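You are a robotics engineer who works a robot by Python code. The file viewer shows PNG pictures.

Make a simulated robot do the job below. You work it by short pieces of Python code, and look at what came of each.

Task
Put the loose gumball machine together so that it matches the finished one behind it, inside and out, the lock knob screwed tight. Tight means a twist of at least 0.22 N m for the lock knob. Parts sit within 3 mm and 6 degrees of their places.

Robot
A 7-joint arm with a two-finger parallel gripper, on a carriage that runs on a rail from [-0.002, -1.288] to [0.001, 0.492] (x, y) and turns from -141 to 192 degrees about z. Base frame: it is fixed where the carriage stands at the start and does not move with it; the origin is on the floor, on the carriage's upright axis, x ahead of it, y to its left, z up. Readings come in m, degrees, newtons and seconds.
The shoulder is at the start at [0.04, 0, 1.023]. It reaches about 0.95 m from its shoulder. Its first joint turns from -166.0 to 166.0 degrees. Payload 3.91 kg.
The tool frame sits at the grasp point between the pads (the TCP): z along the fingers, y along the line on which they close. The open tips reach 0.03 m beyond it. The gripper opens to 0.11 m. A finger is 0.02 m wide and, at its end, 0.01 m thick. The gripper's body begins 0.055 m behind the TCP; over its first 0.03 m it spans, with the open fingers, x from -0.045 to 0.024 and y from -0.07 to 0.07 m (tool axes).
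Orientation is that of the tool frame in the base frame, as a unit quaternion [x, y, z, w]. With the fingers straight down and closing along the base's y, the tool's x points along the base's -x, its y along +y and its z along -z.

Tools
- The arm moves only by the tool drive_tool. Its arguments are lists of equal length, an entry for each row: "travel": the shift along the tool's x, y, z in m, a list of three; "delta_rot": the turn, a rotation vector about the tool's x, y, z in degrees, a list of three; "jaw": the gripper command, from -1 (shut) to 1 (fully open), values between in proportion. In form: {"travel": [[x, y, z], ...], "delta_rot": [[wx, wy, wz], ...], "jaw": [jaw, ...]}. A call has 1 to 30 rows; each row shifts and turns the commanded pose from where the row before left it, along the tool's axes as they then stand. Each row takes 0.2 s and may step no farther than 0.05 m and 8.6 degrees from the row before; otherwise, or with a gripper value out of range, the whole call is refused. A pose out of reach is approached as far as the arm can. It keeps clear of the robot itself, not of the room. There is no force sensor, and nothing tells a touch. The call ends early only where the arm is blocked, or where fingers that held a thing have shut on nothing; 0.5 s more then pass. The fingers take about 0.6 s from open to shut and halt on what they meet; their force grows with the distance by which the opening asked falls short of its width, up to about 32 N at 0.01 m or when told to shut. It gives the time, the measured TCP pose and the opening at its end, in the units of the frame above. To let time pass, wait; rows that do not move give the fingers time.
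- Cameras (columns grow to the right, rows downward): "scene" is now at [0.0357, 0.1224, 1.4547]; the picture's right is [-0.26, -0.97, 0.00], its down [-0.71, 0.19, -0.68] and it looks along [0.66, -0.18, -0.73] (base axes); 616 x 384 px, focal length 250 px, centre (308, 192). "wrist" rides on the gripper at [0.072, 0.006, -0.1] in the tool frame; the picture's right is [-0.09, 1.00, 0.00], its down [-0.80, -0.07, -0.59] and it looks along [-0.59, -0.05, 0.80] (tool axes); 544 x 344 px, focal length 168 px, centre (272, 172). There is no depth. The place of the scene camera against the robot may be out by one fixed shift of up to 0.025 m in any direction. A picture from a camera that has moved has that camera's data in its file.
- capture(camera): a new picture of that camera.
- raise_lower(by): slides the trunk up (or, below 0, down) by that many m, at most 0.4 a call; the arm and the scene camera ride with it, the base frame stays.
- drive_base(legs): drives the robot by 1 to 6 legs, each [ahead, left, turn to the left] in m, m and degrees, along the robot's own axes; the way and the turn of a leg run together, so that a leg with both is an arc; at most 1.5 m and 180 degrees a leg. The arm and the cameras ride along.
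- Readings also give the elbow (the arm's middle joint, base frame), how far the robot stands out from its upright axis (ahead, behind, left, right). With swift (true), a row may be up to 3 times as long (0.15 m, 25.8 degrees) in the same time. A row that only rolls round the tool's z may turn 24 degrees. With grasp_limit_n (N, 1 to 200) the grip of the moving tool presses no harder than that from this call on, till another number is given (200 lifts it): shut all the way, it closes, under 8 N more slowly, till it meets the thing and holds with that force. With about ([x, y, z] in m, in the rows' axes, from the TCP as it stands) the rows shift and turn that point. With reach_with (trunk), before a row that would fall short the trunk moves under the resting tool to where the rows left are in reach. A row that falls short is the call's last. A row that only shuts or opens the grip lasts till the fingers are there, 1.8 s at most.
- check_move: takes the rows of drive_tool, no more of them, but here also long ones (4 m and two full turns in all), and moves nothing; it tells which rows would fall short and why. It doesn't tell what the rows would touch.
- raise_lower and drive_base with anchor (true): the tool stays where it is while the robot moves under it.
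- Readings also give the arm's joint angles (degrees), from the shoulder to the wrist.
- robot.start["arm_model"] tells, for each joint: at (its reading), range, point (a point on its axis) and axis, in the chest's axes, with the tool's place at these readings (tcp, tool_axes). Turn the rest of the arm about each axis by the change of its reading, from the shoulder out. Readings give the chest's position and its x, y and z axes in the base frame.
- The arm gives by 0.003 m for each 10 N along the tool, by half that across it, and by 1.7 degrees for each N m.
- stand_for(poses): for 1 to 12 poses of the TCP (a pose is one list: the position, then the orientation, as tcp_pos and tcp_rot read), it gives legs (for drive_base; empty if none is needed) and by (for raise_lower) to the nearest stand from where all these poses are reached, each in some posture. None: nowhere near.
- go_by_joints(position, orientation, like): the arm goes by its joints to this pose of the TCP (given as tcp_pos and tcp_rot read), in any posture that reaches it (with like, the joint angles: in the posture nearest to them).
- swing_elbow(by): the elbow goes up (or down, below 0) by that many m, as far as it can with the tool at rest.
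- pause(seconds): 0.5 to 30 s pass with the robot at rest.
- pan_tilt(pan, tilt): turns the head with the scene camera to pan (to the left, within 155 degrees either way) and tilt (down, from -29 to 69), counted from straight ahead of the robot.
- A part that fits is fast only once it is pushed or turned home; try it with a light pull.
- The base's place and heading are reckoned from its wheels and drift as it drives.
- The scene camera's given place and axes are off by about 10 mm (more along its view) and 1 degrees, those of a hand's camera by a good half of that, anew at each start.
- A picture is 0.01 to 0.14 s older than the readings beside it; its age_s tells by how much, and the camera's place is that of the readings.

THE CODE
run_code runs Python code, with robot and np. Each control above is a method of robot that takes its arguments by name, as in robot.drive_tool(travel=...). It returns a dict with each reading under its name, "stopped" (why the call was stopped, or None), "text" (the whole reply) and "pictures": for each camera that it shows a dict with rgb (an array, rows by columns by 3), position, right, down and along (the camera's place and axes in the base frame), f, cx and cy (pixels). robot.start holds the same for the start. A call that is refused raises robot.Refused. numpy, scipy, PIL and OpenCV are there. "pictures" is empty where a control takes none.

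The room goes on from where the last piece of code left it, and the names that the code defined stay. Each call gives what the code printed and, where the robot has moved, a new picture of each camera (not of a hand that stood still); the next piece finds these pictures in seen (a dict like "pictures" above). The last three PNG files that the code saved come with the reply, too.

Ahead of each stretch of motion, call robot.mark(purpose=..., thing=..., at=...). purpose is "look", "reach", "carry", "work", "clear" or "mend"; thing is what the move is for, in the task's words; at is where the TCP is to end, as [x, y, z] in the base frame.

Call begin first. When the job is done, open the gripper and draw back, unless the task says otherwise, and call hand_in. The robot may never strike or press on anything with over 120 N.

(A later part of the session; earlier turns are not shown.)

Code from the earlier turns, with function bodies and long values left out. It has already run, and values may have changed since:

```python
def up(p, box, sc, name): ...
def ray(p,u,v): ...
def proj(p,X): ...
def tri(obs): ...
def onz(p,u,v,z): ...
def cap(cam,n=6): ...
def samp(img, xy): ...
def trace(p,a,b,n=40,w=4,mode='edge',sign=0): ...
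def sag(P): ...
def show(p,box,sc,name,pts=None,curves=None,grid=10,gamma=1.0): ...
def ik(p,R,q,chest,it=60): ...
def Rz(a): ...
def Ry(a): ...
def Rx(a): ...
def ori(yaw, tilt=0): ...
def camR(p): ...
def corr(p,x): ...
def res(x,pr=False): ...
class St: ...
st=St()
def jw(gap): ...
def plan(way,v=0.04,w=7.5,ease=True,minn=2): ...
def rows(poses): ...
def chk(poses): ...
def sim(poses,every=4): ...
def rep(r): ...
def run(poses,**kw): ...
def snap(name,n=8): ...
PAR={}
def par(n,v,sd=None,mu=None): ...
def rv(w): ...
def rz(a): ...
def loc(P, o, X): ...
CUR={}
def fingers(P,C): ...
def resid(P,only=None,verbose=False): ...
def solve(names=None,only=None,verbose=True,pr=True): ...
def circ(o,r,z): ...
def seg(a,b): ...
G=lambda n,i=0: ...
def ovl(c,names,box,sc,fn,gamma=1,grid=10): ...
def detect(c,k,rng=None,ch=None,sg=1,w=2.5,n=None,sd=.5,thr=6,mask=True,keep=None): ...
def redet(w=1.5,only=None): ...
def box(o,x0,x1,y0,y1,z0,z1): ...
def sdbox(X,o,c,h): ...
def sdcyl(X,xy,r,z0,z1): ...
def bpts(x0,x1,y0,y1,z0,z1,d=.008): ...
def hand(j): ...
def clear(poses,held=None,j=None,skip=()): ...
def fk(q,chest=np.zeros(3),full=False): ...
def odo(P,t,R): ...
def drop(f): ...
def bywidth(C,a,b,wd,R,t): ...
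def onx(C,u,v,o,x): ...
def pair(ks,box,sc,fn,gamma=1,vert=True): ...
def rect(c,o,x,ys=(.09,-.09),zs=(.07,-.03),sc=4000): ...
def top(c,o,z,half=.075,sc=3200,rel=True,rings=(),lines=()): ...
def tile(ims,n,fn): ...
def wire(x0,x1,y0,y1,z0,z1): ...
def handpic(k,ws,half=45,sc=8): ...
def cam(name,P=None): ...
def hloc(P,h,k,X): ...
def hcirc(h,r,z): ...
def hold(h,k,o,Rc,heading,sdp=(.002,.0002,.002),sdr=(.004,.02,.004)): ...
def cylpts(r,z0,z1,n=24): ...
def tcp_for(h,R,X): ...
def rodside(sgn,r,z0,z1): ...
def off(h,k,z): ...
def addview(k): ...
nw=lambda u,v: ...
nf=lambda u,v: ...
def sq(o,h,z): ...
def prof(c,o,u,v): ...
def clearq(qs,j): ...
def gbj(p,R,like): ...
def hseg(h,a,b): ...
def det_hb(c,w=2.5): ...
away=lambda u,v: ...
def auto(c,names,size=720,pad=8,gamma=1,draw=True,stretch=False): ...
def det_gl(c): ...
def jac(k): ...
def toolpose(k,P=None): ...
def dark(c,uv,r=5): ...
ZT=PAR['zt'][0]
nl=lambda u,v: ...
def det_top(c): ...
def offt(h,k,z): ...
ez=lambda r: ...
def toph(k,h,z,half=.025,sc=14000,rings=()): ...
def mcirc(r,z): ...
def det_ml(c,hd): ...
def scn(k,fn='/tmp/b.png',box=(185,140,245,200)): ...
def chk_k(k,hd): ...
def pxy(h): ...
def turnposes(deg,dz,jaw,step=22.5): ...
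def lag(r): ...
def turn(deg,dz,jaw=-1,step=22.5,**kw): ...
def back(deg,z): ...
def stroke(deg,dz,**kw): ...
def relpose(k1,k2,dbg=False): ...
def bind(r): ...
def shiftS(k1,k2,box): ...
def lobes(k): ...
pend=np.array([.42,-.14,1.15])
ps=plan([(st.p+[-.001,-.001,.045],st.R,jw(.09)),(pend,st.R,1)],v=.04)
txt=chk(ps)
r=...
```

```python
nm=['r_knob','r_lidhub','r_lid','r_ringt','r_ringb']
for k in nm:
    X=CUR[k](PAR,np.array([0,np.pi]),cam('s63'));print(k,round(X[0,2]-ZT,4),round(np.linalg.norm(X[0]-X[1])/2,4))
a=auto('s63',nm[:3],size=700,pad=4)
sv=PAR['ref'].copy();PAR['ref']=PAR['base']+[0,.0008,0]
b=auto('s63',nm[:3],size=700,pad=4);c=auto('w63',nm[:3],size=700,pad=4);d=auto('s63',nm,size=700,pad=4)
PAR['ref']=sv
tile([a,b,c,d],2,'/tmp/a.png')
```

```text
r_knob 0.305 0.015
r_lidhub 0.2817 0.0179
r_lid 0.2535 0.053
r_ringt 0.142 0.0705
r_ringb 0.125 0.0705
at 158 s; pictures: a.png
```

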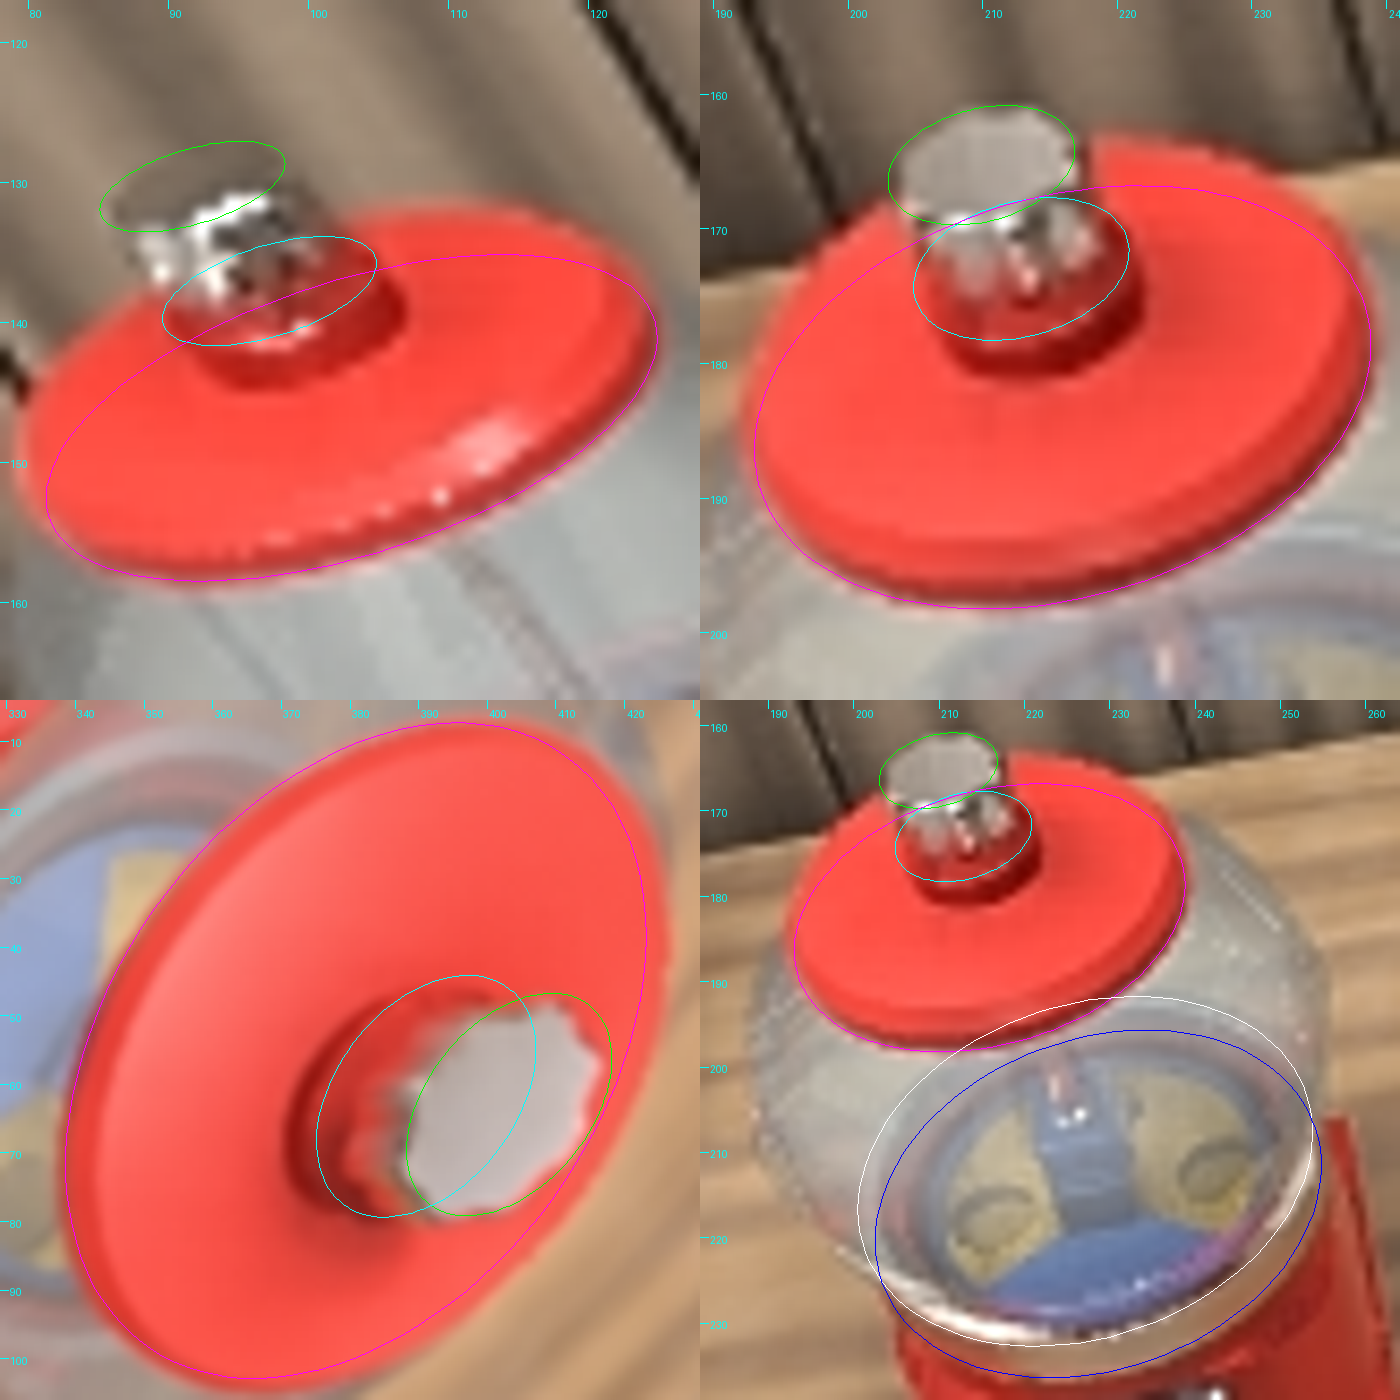

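Request:
hand_in()

```text
Handed in.
```

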